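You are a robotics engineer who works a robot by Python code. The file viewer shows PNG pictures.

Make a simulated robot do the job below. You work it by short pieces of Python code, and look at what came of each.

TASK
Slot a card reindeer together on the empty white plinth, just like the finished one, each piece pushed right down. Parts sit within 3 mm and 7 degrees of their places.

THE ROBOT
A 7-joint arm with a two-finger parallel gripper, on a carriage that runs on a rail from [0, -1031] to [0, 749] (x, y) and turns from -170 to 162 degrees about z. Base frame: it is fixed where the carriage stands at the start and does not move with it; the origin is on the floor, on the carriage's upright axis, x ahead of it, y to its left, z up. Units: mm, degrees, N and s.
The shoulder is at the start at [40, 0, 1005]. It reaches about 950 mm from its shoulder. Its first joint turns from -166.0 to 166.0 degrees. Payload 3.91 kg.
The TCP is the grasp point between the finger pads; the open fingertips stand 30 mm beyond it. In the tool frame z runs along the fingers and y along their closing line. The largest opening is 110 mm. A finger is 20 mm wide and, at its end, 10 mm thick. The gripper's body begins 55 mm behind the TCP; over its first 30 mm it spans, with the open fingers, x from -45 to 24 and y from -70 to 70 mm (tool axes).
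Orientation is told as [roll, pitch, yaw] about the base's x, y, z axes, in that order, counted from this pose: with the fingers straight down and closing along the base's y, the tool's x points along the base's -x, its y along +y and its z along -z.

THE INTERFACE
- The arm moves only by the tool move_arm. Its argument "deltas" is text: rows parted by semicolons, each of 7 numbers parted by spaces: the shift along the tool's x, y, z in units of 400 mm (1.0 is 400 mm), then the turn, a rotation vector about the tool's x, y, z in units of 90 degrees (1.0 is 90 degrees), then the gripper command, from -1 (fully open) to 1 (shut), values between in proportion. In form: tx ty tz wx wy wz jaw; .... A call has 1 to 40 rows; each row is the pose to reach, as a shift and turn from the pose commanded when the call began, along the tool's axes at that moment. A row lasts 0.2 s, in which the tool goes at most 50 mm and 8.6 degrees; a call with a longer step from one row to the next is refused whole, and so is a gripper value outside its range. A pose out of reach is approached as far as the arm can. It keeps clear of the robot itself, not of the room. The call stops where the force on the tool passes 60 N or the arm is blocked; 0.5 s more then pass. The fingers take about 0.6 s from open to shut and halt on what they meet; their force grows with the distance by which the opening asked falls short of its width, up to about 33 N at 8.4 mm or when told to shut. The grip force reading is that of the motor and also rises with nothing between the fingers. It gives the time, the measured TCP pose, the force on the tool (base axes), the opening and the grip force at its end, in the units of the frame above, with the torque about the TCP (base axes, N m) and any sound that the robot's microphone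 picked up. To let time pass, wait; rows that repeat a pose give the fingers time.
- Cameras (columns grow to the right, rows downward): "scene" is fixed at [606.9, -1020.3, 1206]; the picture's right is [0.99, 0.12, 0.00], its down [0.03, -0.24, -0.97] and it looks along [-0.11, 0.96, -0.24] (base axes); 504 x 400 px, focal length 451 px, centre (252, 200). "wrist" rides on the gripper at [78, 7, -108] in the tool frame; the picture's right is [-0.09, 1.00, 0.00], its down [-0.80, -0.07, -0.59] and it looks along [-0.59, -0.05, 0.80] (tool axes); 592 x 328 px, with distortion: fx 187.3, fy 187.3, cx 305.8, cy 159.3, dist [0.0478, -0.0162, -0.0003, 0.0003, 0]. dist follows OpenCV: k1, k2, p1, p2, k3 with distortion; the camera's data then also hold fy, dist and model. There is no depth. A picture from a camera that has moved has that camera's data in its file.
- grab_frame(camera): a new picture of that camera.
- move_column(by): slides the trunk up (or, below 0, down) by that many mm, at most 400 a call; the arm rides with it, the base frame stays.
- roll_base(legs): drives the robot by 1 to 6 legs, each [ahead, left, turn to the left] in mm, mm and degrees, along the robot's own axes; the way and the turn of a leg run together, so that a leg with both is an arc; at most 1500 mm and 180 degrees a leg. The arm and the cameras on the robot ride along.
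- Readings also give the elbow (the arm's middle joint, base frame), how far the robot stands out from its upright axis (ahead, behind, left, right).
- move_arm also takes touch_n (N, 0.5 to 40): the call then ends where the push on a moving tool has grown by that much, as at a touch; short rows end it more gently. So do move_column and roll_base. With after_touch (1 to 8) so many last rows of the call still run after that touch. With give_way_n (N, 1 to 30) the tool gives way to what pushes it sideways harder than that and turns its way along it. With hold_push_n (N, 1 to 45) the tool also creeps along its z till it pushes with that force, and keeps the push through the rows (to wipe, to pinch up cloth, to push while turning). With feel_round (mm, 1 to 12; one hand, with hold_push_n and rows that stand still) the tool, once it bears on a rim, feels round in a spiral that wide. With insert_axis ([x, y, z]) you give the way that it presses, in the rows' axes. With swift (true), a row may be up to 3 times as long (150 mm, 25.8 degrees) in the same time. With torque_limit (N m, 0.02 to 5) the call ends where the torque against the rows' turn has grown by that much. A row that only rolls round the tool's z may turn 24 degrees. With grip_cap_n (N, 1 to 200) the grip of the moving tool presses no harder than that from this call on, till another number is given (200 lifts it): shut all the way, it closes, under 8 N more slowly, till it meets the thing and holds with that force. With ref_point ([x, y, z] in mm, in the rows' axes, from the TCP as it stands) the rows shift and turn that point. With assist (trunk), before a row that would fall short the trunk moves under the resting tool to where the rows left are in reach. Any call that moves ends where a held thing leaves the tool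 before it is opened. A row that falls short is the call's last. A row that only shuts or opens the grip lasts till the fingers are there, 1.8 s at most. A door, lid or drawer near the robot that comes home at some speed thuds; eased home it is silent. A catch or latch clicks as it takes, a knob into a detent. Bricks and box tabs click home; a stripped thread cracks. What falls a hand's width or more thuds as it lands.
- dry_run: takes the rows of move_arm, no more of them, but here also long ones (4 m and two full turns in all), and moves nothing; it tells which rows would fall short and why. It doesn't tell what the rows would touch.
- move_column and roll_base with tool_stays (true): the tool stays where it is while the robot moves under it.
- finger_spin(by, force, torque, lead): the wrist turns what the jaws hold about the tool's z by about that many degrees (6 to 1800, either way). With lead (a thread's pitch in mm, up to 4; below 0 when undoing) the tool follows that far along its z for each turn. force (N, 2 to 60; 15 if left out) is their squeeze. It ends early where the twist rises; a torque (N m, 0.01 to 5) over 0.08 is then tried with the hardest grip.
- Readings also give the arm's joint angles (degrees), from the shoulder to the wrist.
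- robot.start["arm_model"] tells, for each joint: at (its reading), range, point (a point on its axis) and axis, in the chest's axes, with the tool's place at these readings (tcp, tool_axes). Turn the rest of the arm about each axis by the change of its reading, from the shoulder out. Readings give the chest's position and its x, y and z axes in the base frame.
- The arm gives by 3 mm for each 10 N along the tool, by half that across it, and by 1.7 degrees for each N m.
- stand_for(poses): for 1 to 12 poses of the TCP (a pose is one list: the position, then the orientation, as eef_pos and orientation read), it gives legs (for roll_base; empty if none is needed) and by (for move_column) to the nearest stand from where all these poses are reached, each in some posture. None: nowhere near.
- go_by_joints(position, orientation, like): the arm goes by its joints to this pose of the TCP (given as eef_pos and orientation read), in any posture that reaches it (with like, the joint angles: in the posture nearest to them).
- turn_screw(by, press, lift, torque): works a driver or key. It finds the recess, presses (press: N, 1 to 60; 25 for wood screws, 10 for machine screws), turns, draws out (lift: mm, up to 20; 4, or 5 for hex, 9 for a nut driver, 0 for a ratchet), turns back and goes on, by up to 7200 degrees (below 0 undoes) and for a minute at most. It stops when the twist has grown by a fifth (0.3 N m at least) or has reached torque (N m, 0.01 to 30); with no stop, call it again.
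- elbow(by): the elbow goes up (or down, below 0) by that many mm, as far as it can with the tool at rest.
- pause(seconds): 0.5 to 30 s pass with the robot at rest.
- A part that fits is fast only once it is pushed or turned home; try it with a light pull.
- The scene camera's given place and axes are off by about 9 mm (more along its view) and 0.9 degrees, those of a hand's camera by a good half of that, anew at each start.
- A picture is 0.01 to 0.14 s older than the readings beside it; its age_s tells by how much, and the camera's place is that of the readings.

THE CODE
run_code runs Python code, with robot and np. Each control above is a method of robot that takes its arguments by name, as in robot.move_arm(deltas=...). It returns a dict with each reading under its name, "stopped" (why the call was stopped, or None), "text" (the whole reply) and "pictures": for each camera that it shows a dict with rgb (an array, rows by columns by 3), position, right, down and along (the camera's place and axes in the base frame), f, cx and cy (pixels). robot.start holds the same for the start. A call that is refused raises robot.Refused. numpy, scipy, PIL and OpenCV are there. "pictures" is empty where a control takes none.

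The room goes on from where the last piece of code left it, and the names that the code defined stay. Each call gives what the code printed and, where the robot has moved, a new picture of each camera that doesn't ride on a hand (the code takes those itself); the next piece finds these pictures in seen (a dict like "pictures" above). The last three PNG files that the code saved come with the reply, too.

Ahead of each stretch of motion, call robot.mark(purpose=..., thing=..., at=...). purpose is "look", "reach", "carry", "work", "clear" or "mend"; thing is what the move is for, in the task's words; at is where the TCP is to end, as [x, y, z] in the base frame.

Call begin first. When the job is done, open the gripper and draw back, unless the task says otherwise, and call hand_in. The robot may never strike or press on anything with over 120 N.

Request:
begin()

```text
The code runs in /workdir/runs/start0.
time: 0.0
eef_pos: [253.2, -428.4, 1173.9]
orientation: [0.0, 0.1, 0.0]
contact_force: [1.0, -0.6, -0.4]
wrist_torque: [0.01, 0.0, -0.01]
opening: 110.2
gripper_force: 0.0
joint angles: [65.2, 12.1, 2.1, 82.3, -0.4, 85.7, -63.1]
elbow: [89.5, -104.6, 1371.5]
trunk travel left (down, up): [-450.0, 140.0]
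robot x, y, heading: [0.7, 0.2, -0.2]
stands out: [306.0, 209.0, 959.0, 1241.0]
chest position: [-0.2, 0.6, 1004.9]
chest axes: [[1.0, 0.0, 0.0], [0.0, 1.0, 0.0], [0.0, 0.0, 1.0]]
at 0 s; pictures: scene
```

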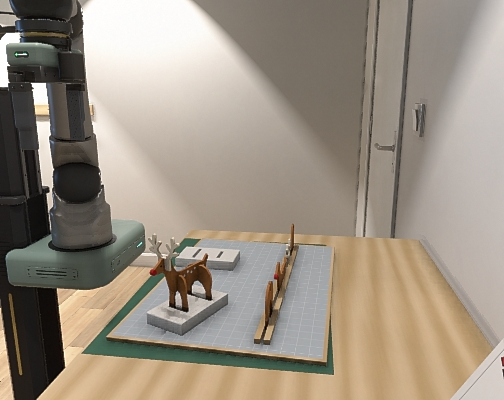

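```python
from PIL import Image
import cv2, json
print({k:(v if k not in('pictures',) else None) for k,v in robot.start.items()})
def save(p,name,s=2,crop=None):
    im=p['rgb']
    if crop: im=im[crop[1]:crop[3],crop[0]:crop[2]]
    im=cv2.resize(np.ascontiguousarray(im),None,fx=s,fy=s,interpolation=cv2.INTER_CUBIC)
    Image.fromarray(im).save(name)
r=robot.grab_frame(camera='scene'); S0=r['pictures']['scene']
print({k:v for k,v in S0.items() if k!='rgb'})
save(S0,'s0.png',5,(100,200,360,390))
r=robot.grab_frame(camera='wrist'); W0=r['pictures']['wrist']
print({k:v for k,v in W0.items() if k!='rgb'})
save(W0,'w0.png',2)
```

```text
{'stopped': None, 'text': 'time: 0.0\neef_pos: [253.2, -428.4, 1173.9]\norientation: [0.0, 0.1, 0.0]\ncontact_force: [1.0, -0.6, -0.4]\nwrist_torque: [0.01, 0.0, -0.01]\nopening: 110.2\ngripper_force: 0.0\njoint angles: [65.2, 12.1, 2.1, 82.3, -0.4, 85.7, -63.1]\nelbow: [89.5, -104.6, 1371.5]\ntrunk travel left (down, up): [-450.0, 140.0]\nrobot x, y, heading: [0.7, 0.2, -0.2]\nstands out: [306.0, 209.0, 959.0, 1241.0]\nchest position: [-0.2, 0.6, 1004.9]\nchest axes: [[1.0, 0.0, 0.0], [0.0, 1.0, 0.0], [0.0, 0.0, 1.0]]', 'time': 0.0, 'eef_pos': [253.2, -428.4, 1173.9], 'orientation': [0.0, 0.1, 0.0], 'contact_force': [1.0, -0.6, -0.4], 'wrist_torque': [0.01, 0.0, -0.01], 'opening': 110.2, 'gripper_force': 0.0, 'joint angles': [65.2, 12.1, 2.1, 82.3, -0.4, 85.7, -63.1], 'elbow': [89.5, -104.6, 1371.5], 'trunk travel left (down, up)': [-450.0, 140.0], 'robot x, y, heading': [0.7, 0.2, -0.2], 'stands out': [306.0, 209.0, 959.0, 1241.0], 'chest position': [-0.2, 0.6, 1004.9], 'chest axes': [[1.0, 0.0, 0.0], [0.0, 1.0, 0.0], [0.0, 0.0, 1.0]], 'pictures': None, 'arm_model': {'at': [65.18, 12.08, 2.14, 82.26, -0.45, 85.67, -63.05], 'range': [[-164.0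, 164.0], [-84.0, 118.0], [-147.0, 147.0], [2.0, 147.0], [-164.0, 164.0], [-115.0, 115.0], [-172.0, 172.0]], 'point': [[40.0, 0.0, -160.0], [40.0, 0.0, 0.0], [50.0, -21.6, 111.5], [90.2, -105.1, 363.7], [143.2, -210.2, 392.7], [253.8, -427.8, 374.2], [253.8, -427.8, 304.2]], 'axis': [[0.0, 0.0, -1.0], [0.9076, 0.4198, 0.0], [0.0878, -0.1899, 0.9779], [0.8917, 0.4526, 0.0078], [0.4518, -0.8889, -0.0755], [0.8915, 0.4531, 0.0], [0.0, 0.0, -1.0]], 'slides': [False, False, False, False, False, False, False], 'tcp': [253.8, -427.8, 169.2], 'tool_axes': [[-1.0, 0.0001, 0.0], [0.0001, 1.0, 0.0], [0.0, 0.0, -1.0]]}}
{'position': array([  606.9, -1020.3,  1206. ]), 'right': array([0.9933, 0.1158, 0.    ]), 'down': array([ 0.0275, -0.2354, -0.9715]), 'along': array([-0.1125,  0.965 , -0.237 ]), 'f': 451.3, 'cx': 252.0, 'cy': 200.0, 'age_s': 0.028}
{'position': array([ 176.5, -420.5, 1282.9]), 'right': array([8.790e-02, 9.961e-01, 9.000e-04]), 'down': array([ 0.8007, -0.0712,  0.5948]), 'along': array([ 0.5926, -0.0516, -0.8038]), 'f': 187.3, 'cx': 305.8, 'cy': 159.3, 'fy': 187.3, 'dist': array([ 0.0478, -0.0162, -0.0003,  0.0003,  0.    ]), 'model': 'radial', 'age_s': 0.02}
at 0 s; pictures: s0.png, w0.png
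```

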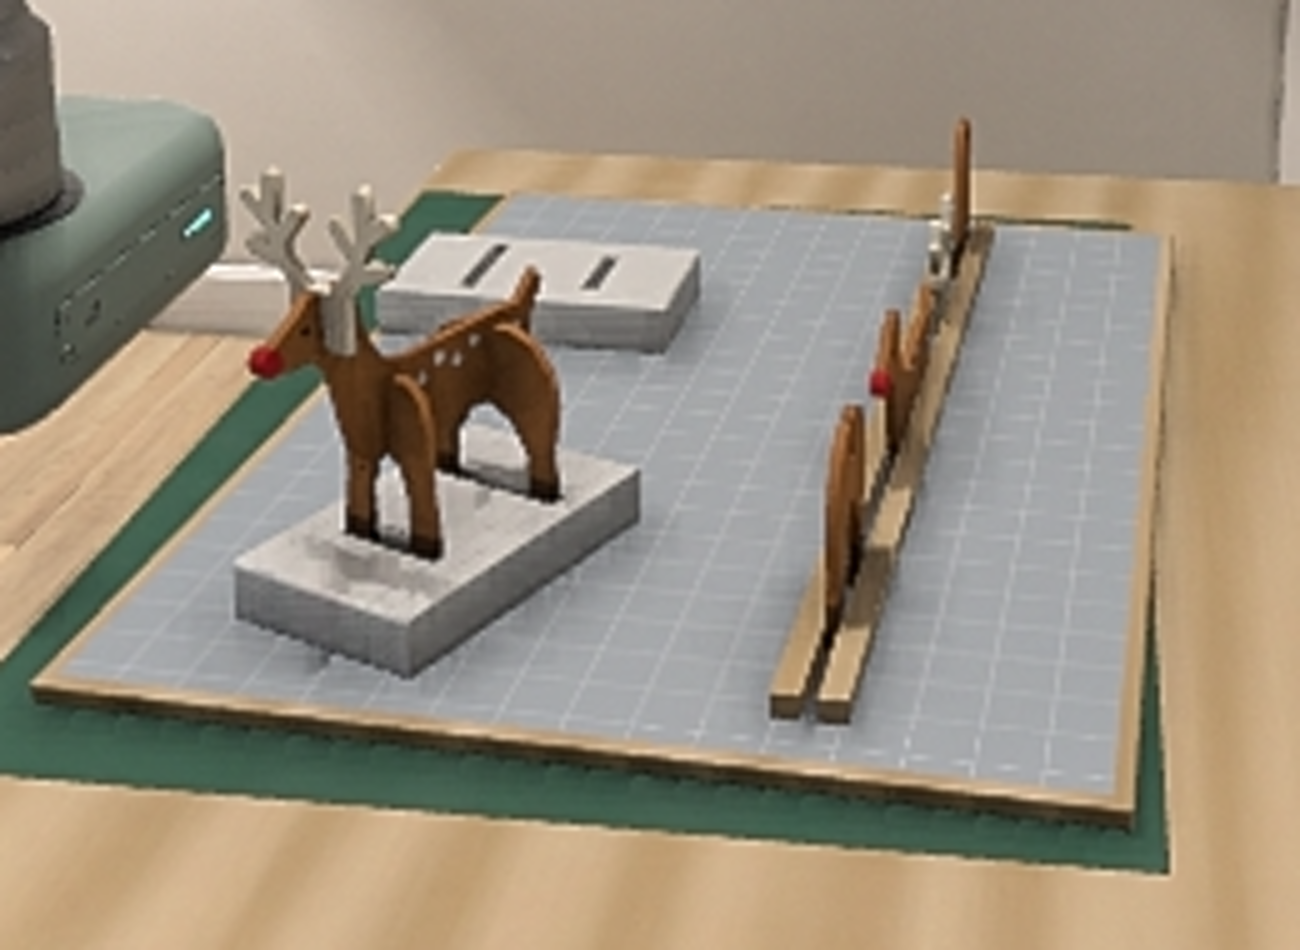

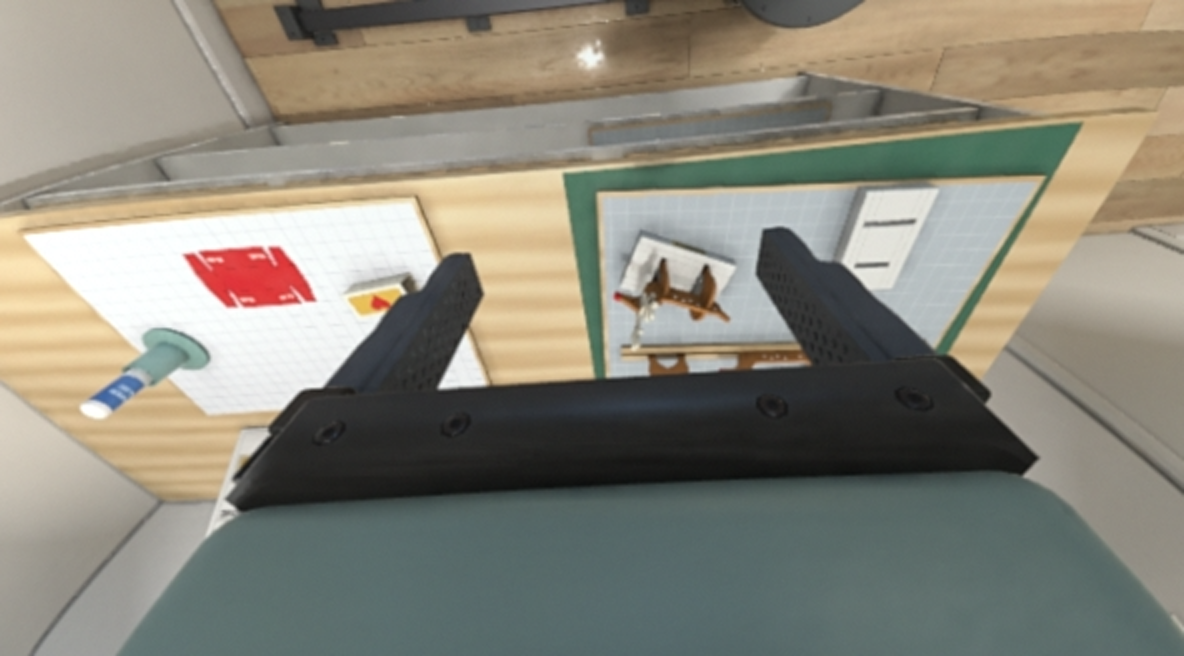

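```python
def ray(p,u,v):
    if 'dist' in p:
        K=np.array([[p['f'],0,p['cx']],[0,p['fy'],p['cy']],[0,0,1.]])
        xy=cv2.undistortPointsIter(np.array([[[u,v]]],float),K,np.array(p['dist'],float),None,None,(cv2.TERM_CRITERIA_COUNT|cv2.TERM_CRITERIA_EPS,50,1e-9))[0,0]
    else: xy=[(u-p['cx'])/p['f'],(v-p['cy'])/p['f']]
    d=xy[0]*np.array(p['right'])+xy[1]*np.array(p['down'])+np.array(p['along'])
    return np.array(p['position'],float),d/np.linalg.norm(d)
def proj(p,P):
    P=np.atleast_2d(P)-p['position']
    x=P@p['right'];y=P@p['down'];z=P@p['along']
    x=x/z;y=y/z
    if 'dist' in p:
        k1,k2,p1,p2,k3=p['dist'];r2=x*x+y*y;c=1+k1*r2+k2*r2**2+k3*r2**3
        x,y=x*c+2*p1*x*y+p2*(r2+2*x*x),y*c+p1*(r2+2*y*y)+2*p2*x*y
    return np.stack([p['cx']+p['f']*x,p['cy']+p.get('fy',p['f'])*y],1)
def onz(p,u,v,z):
    o,d=ray(p,u,v);return o+d*(z-o[2])/d[2]
def tri(obs):
    A=np.zeros((3,3));b=np.zeros(3)
    for p,u,v in obs:
        o,d=ray(p,u,v);M=np.eye(3)-np.outer(d,d);A+=M;b+=M@o
    X=np.linalg.solve(A,b)
    return X,[np.round(proj(p,X)[0]-[u,v],1) for p,u,v in obs]
np.set_printoptions(precision=1,suppress=True,linewidth=160)
save(W0,'w0.png',5,(270,50,560,200))
def sc(u,v): return (S0,100+(u+.5)/5-.5,200+(v+.5)/5-.5)
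def wc(u,v): return (W0,(u+.5)/2-.5,(v+.5)/2-.5)
print(tri([sc(32,685),wc(597,192)]))
print(tri([sc(505,195),wc(1046,176)]))
print(tri([sc(263,362),wc(618,297)]))
print(tri([sc(235,563),wc(642,234)]))
print(tri([sc(438,234),wc(937,187)]))
print(tri([sc(698,252),wc(893,289)]))
print(tri([sc(775,697),wc(622,349)]))
```

```text
(array([ 317.9, -447.6,  848.6]), [array([-2.7,  1.2]), array([1.1, 1.5])])
(array([349.3,  54.4, 836.8]), [array([ 0., -0.]), array([ 0., -0.])])
(array([ 393.3, -433. ,  950.6]), [array([-0.1,  0.1]), array([0. , 0.1])])
(array([ 365.3, -399.4,  866. ]), [array([-1.9,  1.1]), array([0.8, 1.2])])
(array([345.6, -74.6, 858.4]), [array([-1.3,  1.1]), array([1. , 1.5])])
(array([469.7, -82.1, 861.5]), [array([ 0.4, -0.5]), array([-0.3, -0.4])])
(array([ 544.2, -438.6,  858.3]), [array([ 0.9, -0.9]), array([-0.3, -0.5])])
at 0 s; pictures: w0.png
```

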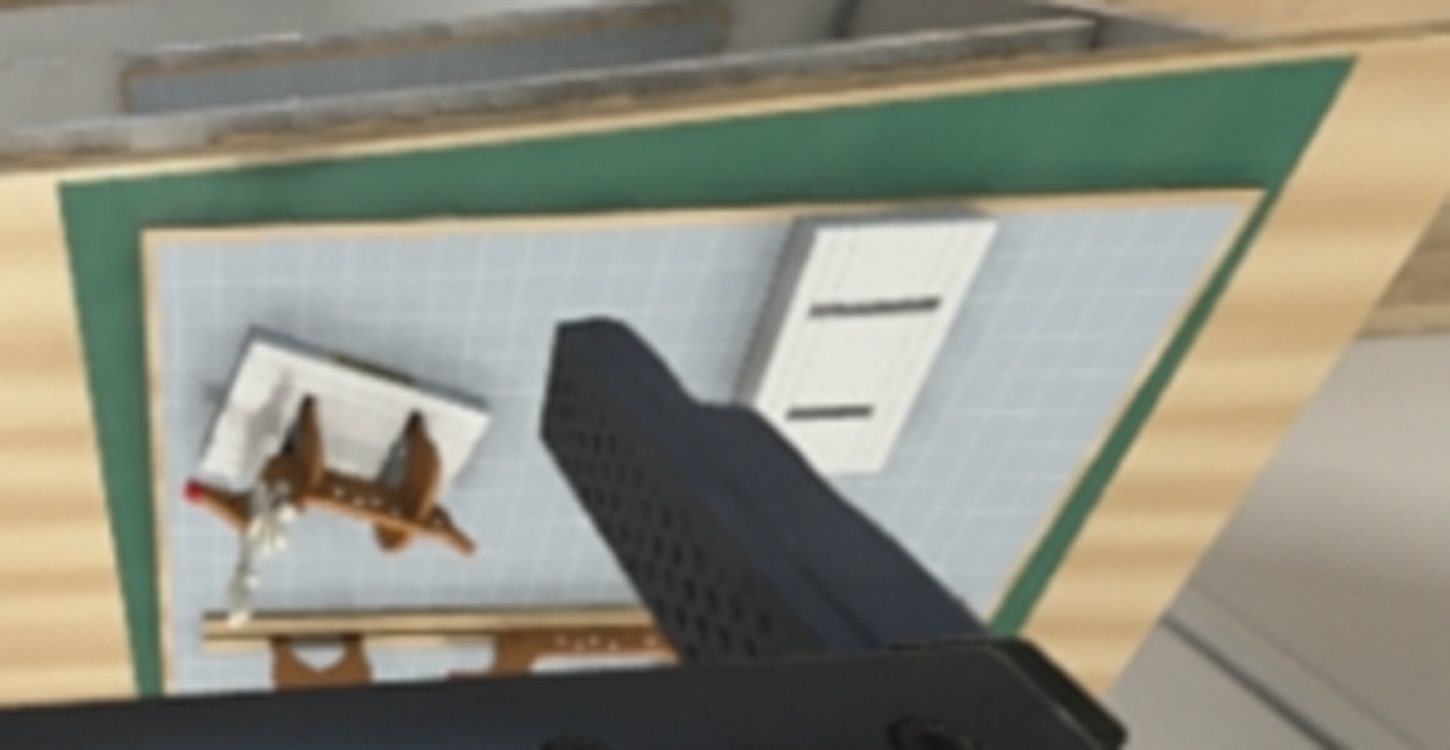

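```python
from scipy.spatial.transform import Rotation as Rot, Slerp
from scipy.interpolate import CubicSpline, PchipInterpolator
R0=np.diag([-1.,1,-1])
def RM(o): return Rot.from_euler('xyz',o,degrees=True).as_matrix()@R0
def OR(R): return Rot.from_matrix(R@R0.T).as_euler('xyz',degrees=True)
CMD={'p':np.array([253.6,-427.8,1174.0]),'o':np.array([0.,0,0]),'j':-1.}
LOG=[];PICS={}
def jaw(w): return 1-2*w/110.
def rows_for(ps,os_,js):
    R=RM(CMD['o']);out=[]
    for p,o,j in zip(ps,os_,js):
        t=R.T@(np.array(p)-CMD['p'])/400
        w=Rot.from_matrix(R.T@RM(o)).as_rotvec(degrees=True)/90
        out.append(' '.join('%.6f'%x for x in [*t,*w,j]))
    return '; '.join(out)
def plan(wps,v=35,w=7,j=None,jspan=(0,1)):
    P=np.array([np.r_[CMD['p'],CMD['o']]]+[np.r_[p,o] for p,o in wps],float)
    d=np.maximum(np.linalg.norm(np.diff(P[:,:3],axis=0),axis=1)/v,np.linalg.norm(np.diff(P[:,3:],axis=0),axis=1)/w)
    d=np.maximum(d,1e-3);s=np.r_[0,np.cumsum(d)]
    f=PchipInterpolator(s,P,axis=0)
    n=max(1,int(np.ceil(s[-1]*1.25)))
    while True:
        u=np.arange(n+1)/n
        a=0.2;vm=1/(1-a)
        e=np.where(u<a,vm*u*u/(2*a),np.where(u>1-a,1-vm*(1-u)**2/(2*a),vm*(u-a/2)))
        Q=f(e*s[-1])
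        if np.linalg.norm(np.diff(Q[:,:3],axis=0),axis=1).max()<48 and np.linalg.norm(np.diff(Q[:,3:],axis=0),axis=1).max()<8.3: break
        n+=1
    j=CMD['j'] if j is None else j
    js=CMD['j']+(j-CMD['j'])*np.clip((u-jspan[0])/(jspan[1]-jspan[0]),0,1)
    return Q[1:,:3],Q[1:,3:],js[1:]
def show(r):
    print('t',r['time'],'pos',r['eef_pos'],'ori',r['orientation'],'F',r['contact_force'],'T',r['wrist_torque'],'open',r['opening'],'gf',r['gripper_force'],'stopped',r['stopped'])
    known=('time','eef_pos','orientation','contact_force','wrist_torque','opening','gripper_force','joint angles','elbow','trunk travel','robot x','stands out','chest')
    for l in r['text'].split('\n'):
        if not l.startswith(known): print('  >>',l)
def send(ps,os_,js,**kw):
    global LAST
    r=robot.move_arm(deltas=rows_for(ps,os_,js),**kw);LAST=r
    if r['stopped'] or 'hold_push_n' in kw or 'give_way_n' in kw:
        CMD['p']=np.array(r['eef_pos'],float);CMD['o']=np.array(r['orientation'],float)
    else:
        CMD['p']=np.array(ps[-1],float);CMD['o']=np.array(os_[-1],float)
    CMD['j']=float(js[-1]);LOG.append((dict(CMD),r));show(r);return r
def go(wps,v=35,w=7,j=None,jspan=(0,1),dry=False,**kw):
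    ps,os_,js=plan(wps,v,w,j,jspan)
    if dry:
        print(len(ps),robot.dry_run(deltas=rows_for(ps,os_,js))['text']);return
    return send(ps,os_,js,**kw)
def snap(name,cam='wrist'):
    r=robot.grab_frame(camera=cam);p=r['pictures'][cam]
    p['cmd']=(CMD['p'].copy(),CMD['o'].copy())
    p['meas']=(np.array(LAST['eef_pos']),np.array(LAST['orientation']))
    PICS[name]=p;return p
W0['cmd']=(CMD['p'].copy(),CMD['o'].copy());W0['meas']=(np.array(robot.start['eef_pos']),np.array(robot.start['orientation']));PICS['0']=W0
go([([400,-365,1065],[0,-20,0])],dry=True)
robot.mark(purpose='look',thing='finished reindeer and the pieces in the rack',at=[400,-365,1065])
go([([400,-365,1065],[0,-20,0])])
p=snap('A');print({k:v for k,v in p.items() if k!='rgb'})
save(p,'a.png',3,(50,0,592,230))
```

```text
7 every row is in reach
t 1.9 pos [400.7, -363.7, 1064.8] ori [0.0, -19.7, -0.1] F [0.0, 0.3, 0.5] T [0.03, 0.02, -0.02] open 110.2 gf 0.1 stopped None
  >> joints allow a turn about the tool's z of: [240.0, -120.0]
{'position': array([ 291.5, -357.5, 1139.9]), 'right': array([0.1, 1. , 0. ]), 'down': array([ 0.6, -0.1,  0.8]), 'along': array([ 0.8, -0.1, -0.6]), 'f': 187.3, 'cx': 305.8, 'cy': 159.3, 'fy': 187.3, 'dist': array([ 0., -0., -0.,  0.,  0.]), 'model': 'radial', 'age_s': 0.026, 'cmd': (array([ 400., -365., 1065.]), array([  0., -20.,   0.])), 'meas': (array([ 400.7, -363.7, 1064.8]), array([  0. , -19.7,  -0.1]))}
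at 2 s; pictures: scene, a.png
```

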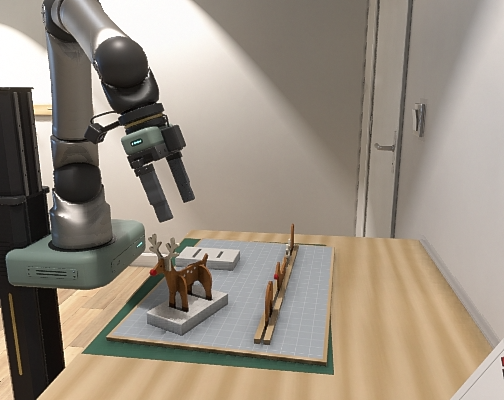

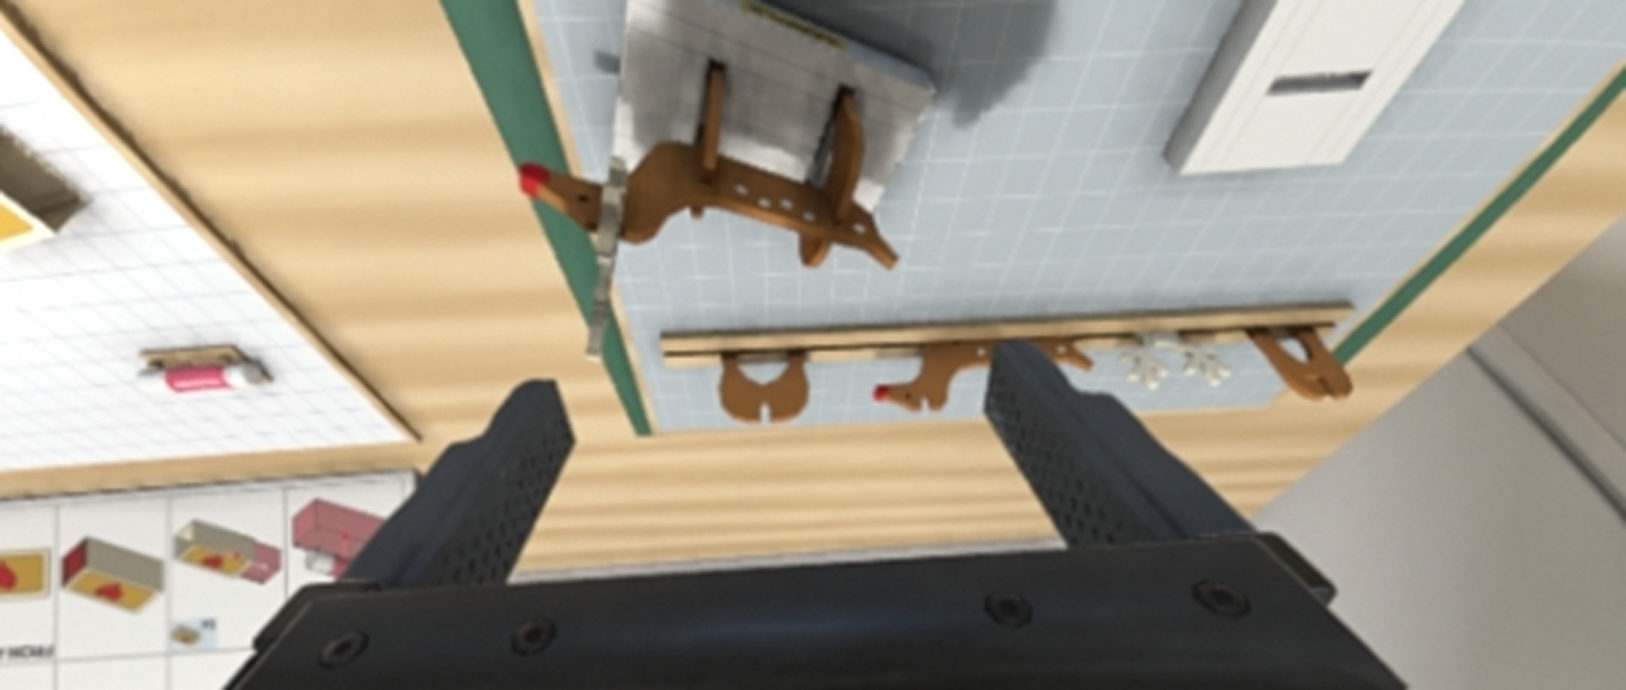

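```python
robot.mark(purpose='look',thing='body and antlers in the rack',at=[495,-225,1000])
go([([495,-225,1000],[0,-15,0])])
p=snap('B')
def save180(p,name,s=3,crop=None):
    im=p['rgb']
    if crop: im=im[crop[1]:crop[3],crop[0]:crop[2]]
    im=cv2.resize(np.ascontiguousarray(im[::-1,::-1]),None,fx=s,fy=s,interpolation=cv2.INTER_CUBIC)
    Image.fromarray(im).save(name)
save(p,'b.png',3,(30,0,592,230))
```

```text
t 3.8 pos [493.7, -224.6, 999.3] ori [-0.2, -14.8, 0.3] F [0.4, -0.1, 0.4] T [0.04, -0.01, 0.02] open 110.2 gf 0.1 stopped None
  >> joints allow a turn about the tool's z of: [220.0, -190.0]
at 4 s; pictures: scene, b.png
```

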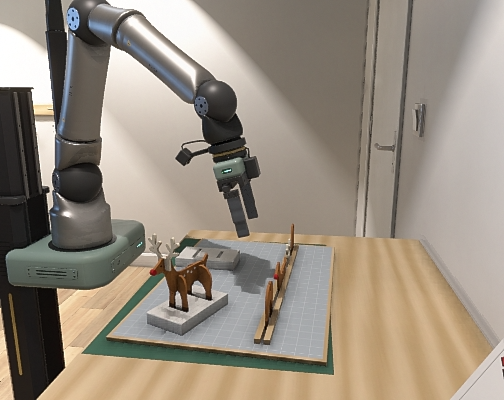

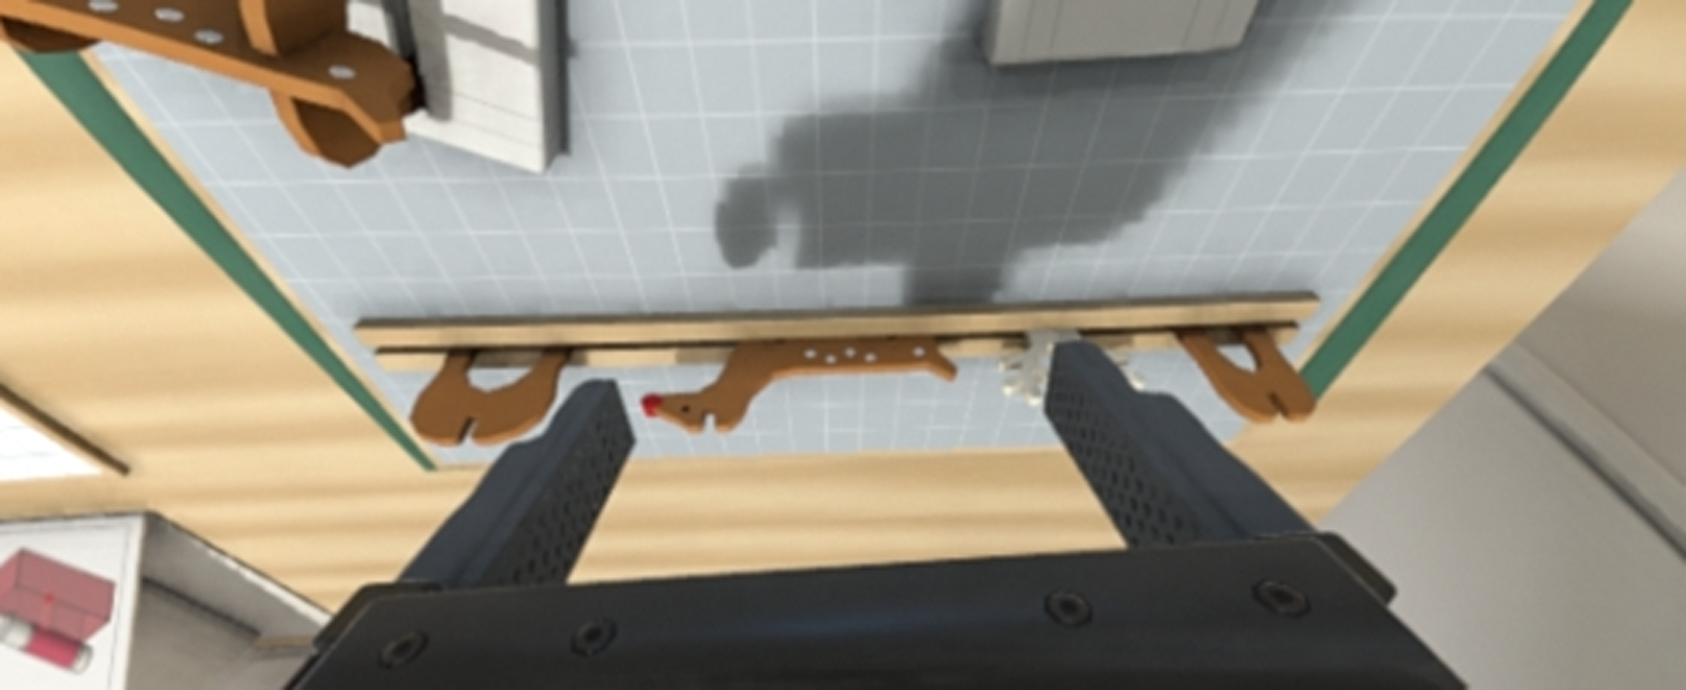

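```python
robot.mark(purpose='look',thing='slots of the empty plinth',at=[445,-95,985])
go([([445,-95,985],[0,0,0])])
p=snap('C')
save(p,'b.png',3,(30,0,592,230))
```

```text
t 5.4 pos [445.1, -93.5, 984.3] ori [-0.1, -0.2, -0.2] F [0.0, 0.0, 0.4] T [0.04, 0.02, 0.01] open 110.2 gf 0.2 stopped None
  >> joints allow a turn about the tool's z of: [190.0, -170.0]
at 5 s; pictures: scene, b.png
```

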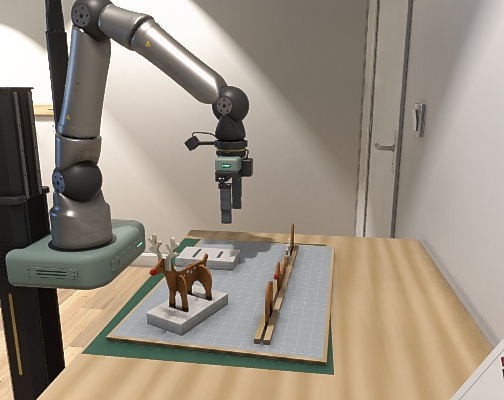

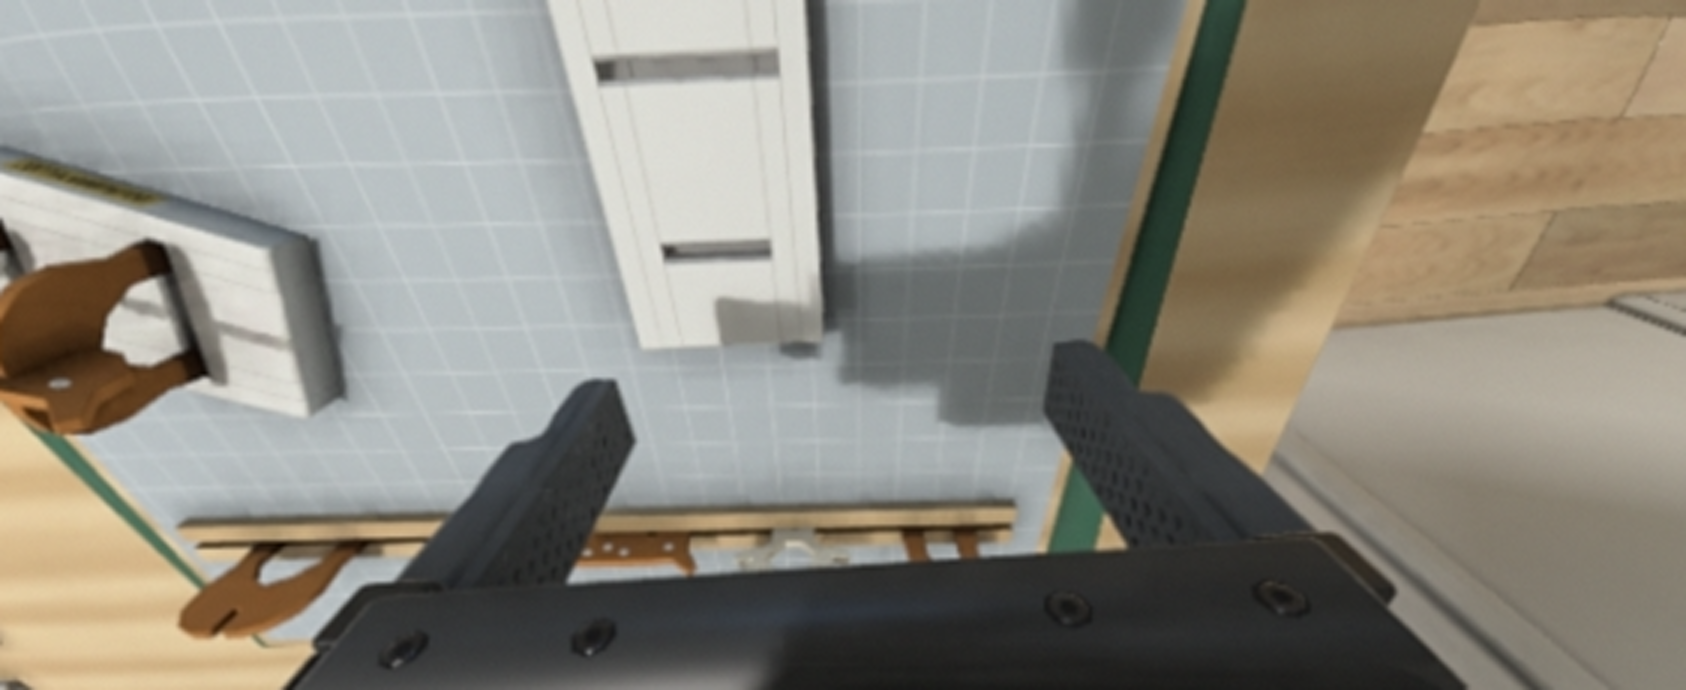

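```python
def ortho(p,O,U,V,ur,vr,s=3,interp=cv2.INTER_CUBIC):
    us=np.arange(ur[0],ur[1],1/s);vs=np.arange(vr[0],vr[1],1/s)
    uu,vv=np.meshgrid(us,vs)
    P=np.array(O,float)+uu[...,None]*np.array(U,float)+vv[...,None]*np.array(V,float)
    q=proj(p,P.reshape(-1,3)).reshape(*uu.shape,2).astype(np.float32)
    D=(P-p['position']);z=D@p['along'];rr=np.hypot(D@p['right'],D@p['down'])/np.maximum(z,1e-6)
    q[(z<1)|(rr>2.1)]=-100
    return cv2.remap(p['rgb'],q[...,0],q[...,1],interp)
def ticks(im,ur,vr,s,step=10,su=1,sv=1,lines=False):
    im=im.copy()
    for u in np.arange(np.ceil(ur[0]/step)*step,ur[1],step):
        x=int(round((u-ur[0])*s));cv2.line(im,(x,0),(x,im.shape[0] if lines else 8),(255,0,0),1);cv2.putText(im,'%d'%(u*su),(x+2,20),0,0.38,(255,0,0),1)
    for v in np.arange(np.ceil(vr[0]/step)*step,vr[1],step):
        y=int(round((v-vr[0])*s));cv2.line(im,(0,y),(im.shape[1] if lines else 8,y),(255,0,0),1);cv2.putText(im,'%d'%(v*sv),(10,y+4),0,0.38,(255,0,0),1)
    return im
ims=[]
for k in ['0','A','B','C']:
    ur=(-80,480);vr=(-640,-300)
    ims.append(ticks(ortho(PICS[k],[0,0,845],[0,-1,0],[-1,0,0],ur,vr,1.6),ur,vr,1.6,40,-1,-1))
Image.fromarray(np.vstack([np.hstack(ims[:2]),np.hstack(ims[2:])])).save('o.png')
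np.set_printoptions(precision=2,suppress=True,linewidth=160)
for k,p in PICS.items():
    Rc=np.stack([p['right'],p['down'],p['along']],1)
    for nm in('cmd','meas'):
        R=RM(p[nm][1]);print(k,nm,R.T@(p['position']-p[nm][0]),Rot.from_matrix(R.T@Rc).as_euler('xyz',degrees=True))
```

```text
0 cmd [  77.1    7.3 -108.9] [-36.5    0.05  95.04]
0 meas [  76.89    7.9  -108.87] [-36.6    0.06  95.04]
A cmd [  76.34    7.5  -107.49] [-36.36  -0.05  95.06]
A meas [  77.5     6.01 -107.52] [-36.66   0.01  94.97]
B cmd [  78.17    6.7  -108.94] [-36.27  -0.1   94.77]
B meas [  77.08    6.46 -109.03] [-36.46   0.04  95.06]
C cmd [  77.6    7.5 -108.6] [-36.71  -0.23  95.2 ]
C meas [  77.34    5.54 -109.58] [-36.5   -0.15  95.  ]
at 5 s; pictures: o.png
```

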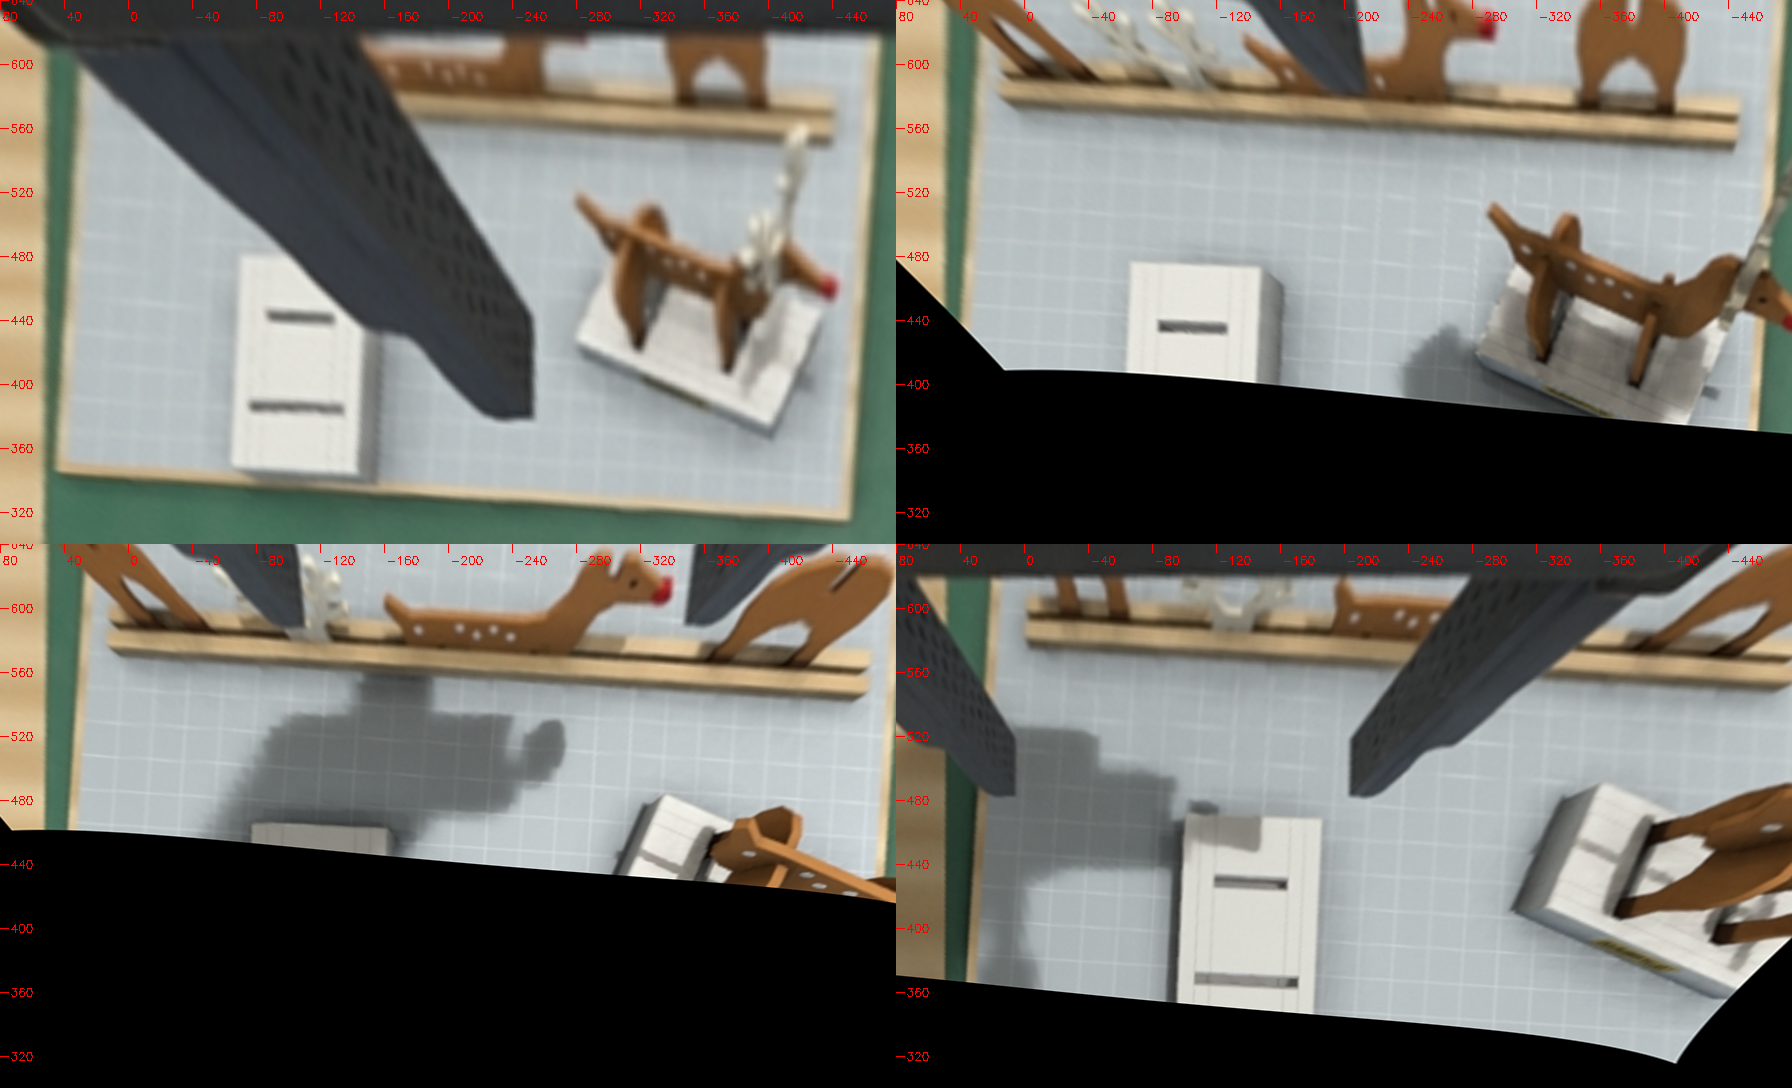

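```python
from scipy import ndimage as ndi
from scipy.optimize import least_squares
def matmask(p):
    im=cv2.GaussianBlur(p['rgb'].astype(np.float32),(0,0),0.8)
    r,g,b=im[...,0],im[...,1],im[...,2]
    m=((b-r)/(b+r+1)>0.008)&((b-r)/(b+r+1)<0.08)&(g>85)&(b>=g-3)
    return ndi.binary_erosion(ndi.binary_closing(m,iterations=1),iterations=2)
def hp(p):
    g=p['rgb'].astype(np.float32).mean(2);g=np.log(g+5)
    return cv2.GaussianBlur(g,(0,0),0.5)-cv2.GaussianBlur(g,(0,0),2.0)
ims=[]
for k in ['0','A','B','C']:
    p=PICS[k];m=matmask(p);h=hp(p)
    q=dict(p);q['rgb']=np.clip(128+h*m*2500,0,255).astype(np.uint8)[...,None].repeat(3,2)
    ur=(-80,480);vr=(-640,-300)
    o=ortho(q,[0,0,850],[0,-1,0],[-1,0,0],ur,vr,1.6)
    ims.append(ticks(o,ur,vr,1.6,40,-1,-1))
    # frequency
    q['rgb']=(h*m).astype(np.float32)
    o=np.clip(ortho(q,[0,0,850],[1,0,0],[0,1,0],(330,550),(-440,20),1),-.05,.05)
    F=np.abs(np.fft.fftshift(np.fft.fft2(o,(4096,4096))));f=np.fft.fftshift(np.fft.fftfreq(4096))
    for a in(0,1):
        fx,fy=np.meshgrid(f,f);f1,f2=(fx,fy) if a==0 else (fy,fx)
        i=np.argmax(F*((f1>1/26)&(f1<1/15)&(abs(f2)<.006)))
        print(k,a,1/np.hypot(fx.flat[i],fy.flat[i]),np.degrees(np.arctan2(fy.flat[i],fx.flat[i])))
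Image.fromarray(np.vstack([np.hstack(ims[:2]),np.hstack(ims[2:])])).save('o.png')
```

```text
0 0 20.443235235139145 -3.4336303624505224
0 1 20.54559378744018 86.54915680624883
A 0 20.86512526984067 -3.2122097601092183
A 1 20.524689853615424 85.68937417517948
B 0 21.628406846389574 -3.632950739488207
B 1 20.810386192094555 84.75286109838356
C 0 24.491405831425254 -3.0848123304975923
C 1 21.08540835796683 87.04922089099365
at 5 s; pictures: o.png
```

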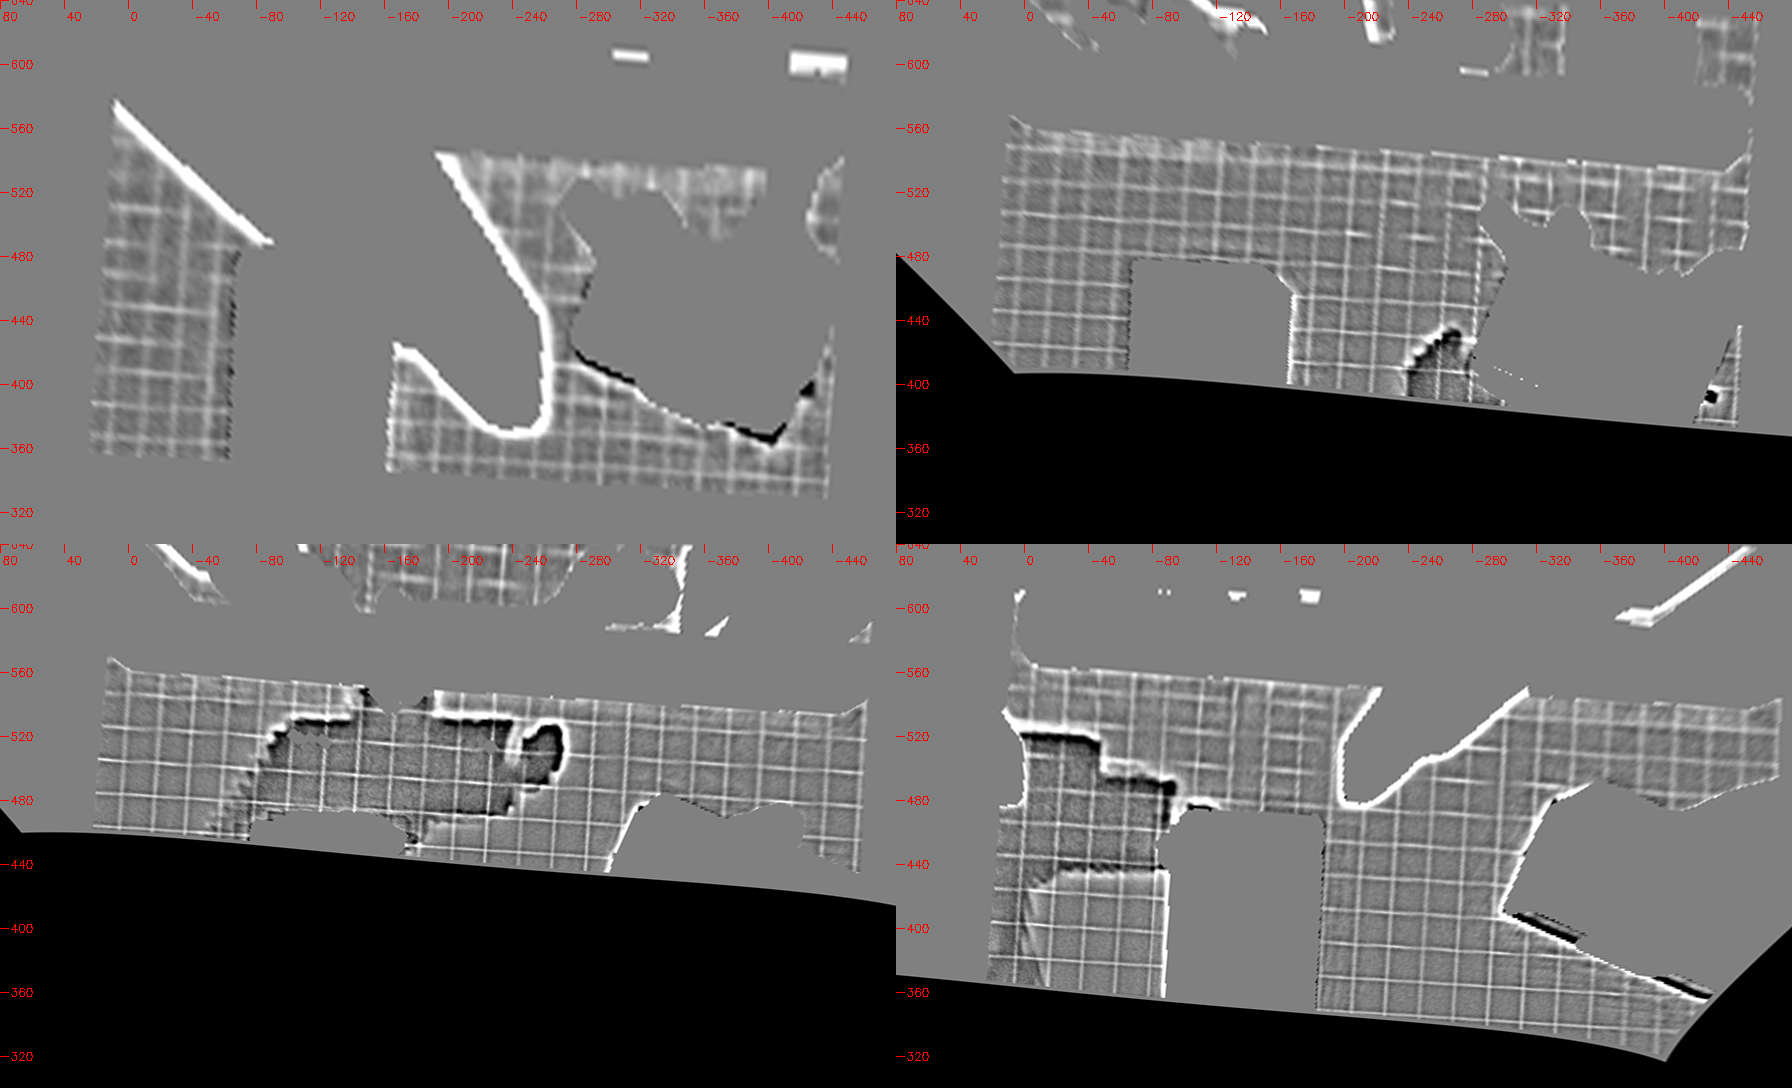

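```python
def camRt(p): return np.stack([p['right'],p['down'],p['along']],1),np.array(p['position'],float)
def withpose(p,R,t):
    q=dict(p);q['right'],q['down'],q['along']=R[:,0],R[:,1],R[:,2];q['position']=t;return q
def orth(R):
    u,_,v=np.linalg.svd(R);return u@v
def Rz(a): return Rot.from_euler('z',a,degrees=True).as_matrix()
def goodmask(p):
    m=matmask(p)
    g=np.log(p['rgb'].astype(np.float32).mean(2)+5);g=cv2.GaussianBlur(g,(0,0),1.3)
    gr=np.hypot(ndi.sobel(g,0),ndi.sobel(g,1))/8
    return m&~ndi.binary_dilation(gr>0.022,iterations=2)
# mat frame -> base: X = Rz(a) m + o
MAT={'a':-3.6,'o':np.array([345.,20,861])}
def tomat(p):
    R,t=camRt(p);R=orth(R);Q=Rz(MAT['a'])
    return withpose(p,Q.T@R,Q.T@(t-MAT['o']))
def phase(q):
    h=hp(q)*goodmask(q);qq=dict(q);qq['rgb']=h.astype(np.float32)
    o=np.clip(ortho(qq,[0,0,0],[1,0,0],[0,1,0],(0,220),(-460,0),1),-.05,.05)
    xs=np.arange(0,220);ys=np.arange(-460,0)
    return (np.angle((o.sum(0)*np.exp(2j*np.pi*xs/20)).sum())*20/2/np.pi,np.angle((o.sum(1)*np.exp(2j*np.pi*ys/20)).sum())*20/2/np.pi)
for k in PICS: print(k,phase(tomat(PICS[k])))
ims=[]
for k in ['0','A','B','C']:
    ur=(-40,500);vr=(-320,20)
    ims.append(ticks(ortho(tomat(PICS[k]),[0,0,0],[0,-1,0],[-1,0,0],ur,vr,1.6),ur,vr,1.6,40,-1,-1))
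Image.fromarray(np.vstack([np.hstack(ims[:2]),np.hstack(ims[2:])])).save('o.png')
```

```text
0 (np.float64(-1.1987093585484339), np.float64(3.019955813033101))
A (np.float64(-3.971032080403622), np.float64(0.5475251017667501))
B (np.float64(-3.8885528240255542), np.float64(3.1024776403853256))
C (np.float64(-1.2193117406915803), np.float64(1.1998148779589446))
at 5 s; pictures: o.png
```

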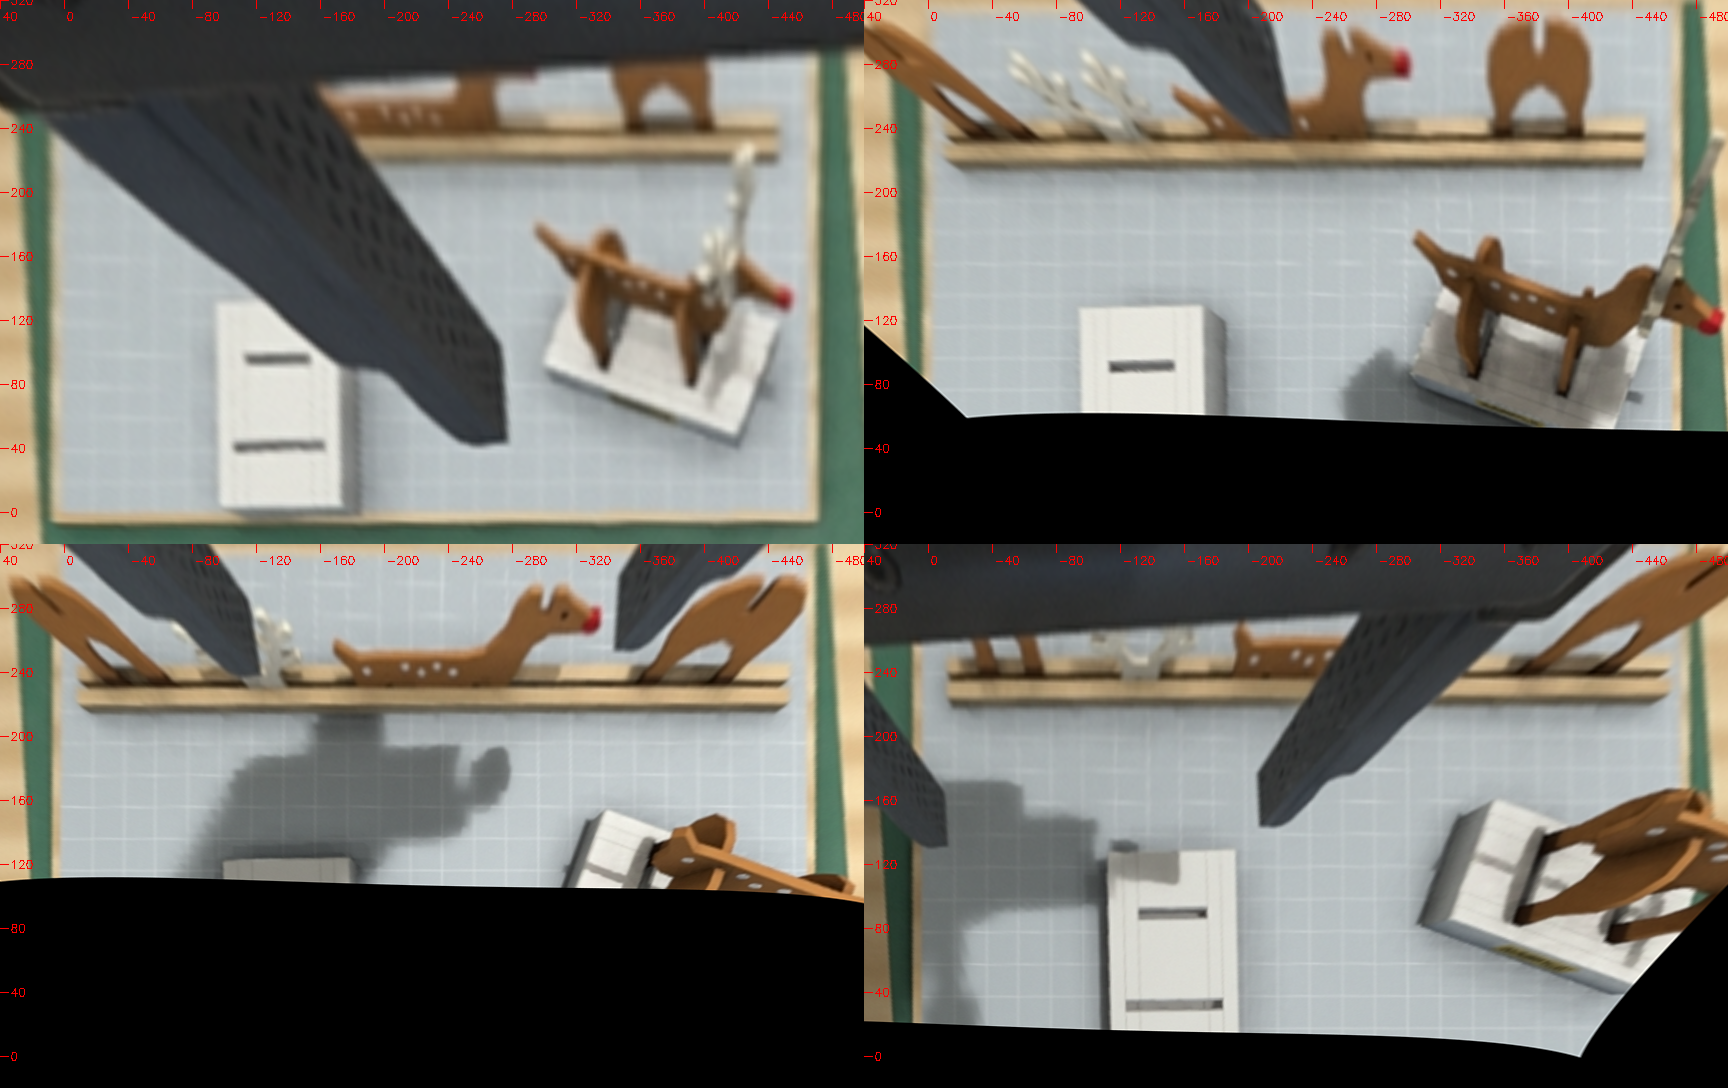

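```python
def gridpts():
    P=[];N=[]
    for i in range(1,15):
        for j in range(0,23):
            for s in(6,10,14):
                P.append([20*i,-20*j-s,0]);N.append([0,1,0])
    for j in range(1,23):
        for i in range(0,15):
            for s in(6,10,14):
                P.append([20*i+s,-20*j,0]);N.append([1,0,0])
    return np.array(P,float),np.array(N,float)
GP,GT=gridpts()
def measure_grid(q,h,m,rng):
    D=GP-q['position'];z=D@q['along'];rr=np.hypot(D@q['right'],D@q['down'])/np.maximum(z,1e-6)
    a=proj(q,GP);b=proj(q,GP+GT*.5);t=b-a;sc_=np.linalg.norm(t,axis=1)*2;t/=np.linalg.norm(t,axis=1)[:,None];n=np.c_[-t[:,1],t[:,0]]
    H,W=h.shape
    ok=(z>20)&(rr<1.9)&(a[:,0]>3)&(a[:,0]<W-4)&(a[:,1]>3)&(a[:,1]<H-4)
    idx=np.where(ok)[0];idx=idx[m[a[idx,1].round().astype(int),a[idx,0].round().astype(int)]]
    ss=np.arange(-rng,rng+.01,.1)
    prof=0
    for l in(-2,-1,0,1,2):
        pts=a[idx,None]+n[idx,None]*ss[None,:,None]+(t[idx]*sc_[idx,None]*l)[:,None]
        prof=prof+ndi.map_coordinates(h,[pts[...,1],pts[...,0]],order=3,mode='nearest')/5
    k=prof.argmax(1);pk=prof.max(1);g=(k>0)&(k<len(ss)-1)&(pk>0.008)
    idx=idx[g];return idx,a[idx]+n[idx]*ss[k[g]][:,None],n[idx]
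def fitgrid(q,verbose=True,rngs=(3,2,1.5,1.2)):
    g=np.log(q['rgb'].astype(np.float32).mean(2)+5);h=cv2.GaussianBlur(g,(0,0),0.7)-cv2.GaussianBlur(g,(0,0),2.0);m=goodmask(q)
    for rng in rngs:
        idx,uv,n=measure_grid(q,h,m,rng);R,t=camRt(q)
        def mk(x): return withpose(q,Rot.from_rotvec(x[:3]/200).as_matrix()@R,t+x[3:])
        f=lambda x:((proj(mk(x),GP[idx])-uv)*n).sum(1)
        s=least_squares(f,np.zeros(6),loss='soft_l1',f_scale=.2);q=mk(s.x)
    q['grid']=(idx,uv,n)
    if verbose: print(len(idx),'med res',np.median(abs(s.fun)).round(3),'sd',np.sqrt(np.diag(np.linalg.inv(s.jac.T@s.jac)))*.25,'pos',q['position'])
    return q
G={}
for k in PICS:
    q=tomat(PICS[k]);ph=phase(q);q['position']=q['position']-[ph[0],ph[1],0]
    G[k]=fitgrid(q)
    q0=tomat(PICS[k]);print(k,'delta',G[k]['position']-q0['position'],Rot.from_matrix(camRt(G[k])[0]@camRt(q0)[0].T).as_rotvec(degrees=True))
```

```text
128 med res 0.112 sd [0.52 0.65 0.24 1.46 1.14 1.32] pos [-140.66 -452.07  420.94]
0 delta [-0.15 -1.86 -0.96] [-0.03 -0.14 -0.11]
350 med res 0.107 sd [0.15 0.25 0.09 0.37 0.28 0.33] pos [ -28.18 -383.22  280.06]
A delta [ 1.51 -3.1   1.16] [ 0.18 -0.18 -0.03]
430 med res 0.1 sd [0.08 0.25 0.04 0.28 0.14 0.15] pos [  63.9  -239.27  224.3 ]
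B delta [ 2.73 -4.35  0.3 ] [ 0.17 -0.23  0.02]
612 med res 0.103 sd [0.08 0.11 0.04 0.14 0.12 0.09] pos [  31.52 -109.86  230.4 ]
C delta [ 2.42 -3.98 -2.2 ] [ 0.25 -0.03 -0.07]
at 5 s; pictures: none, as the robot has not moved
```

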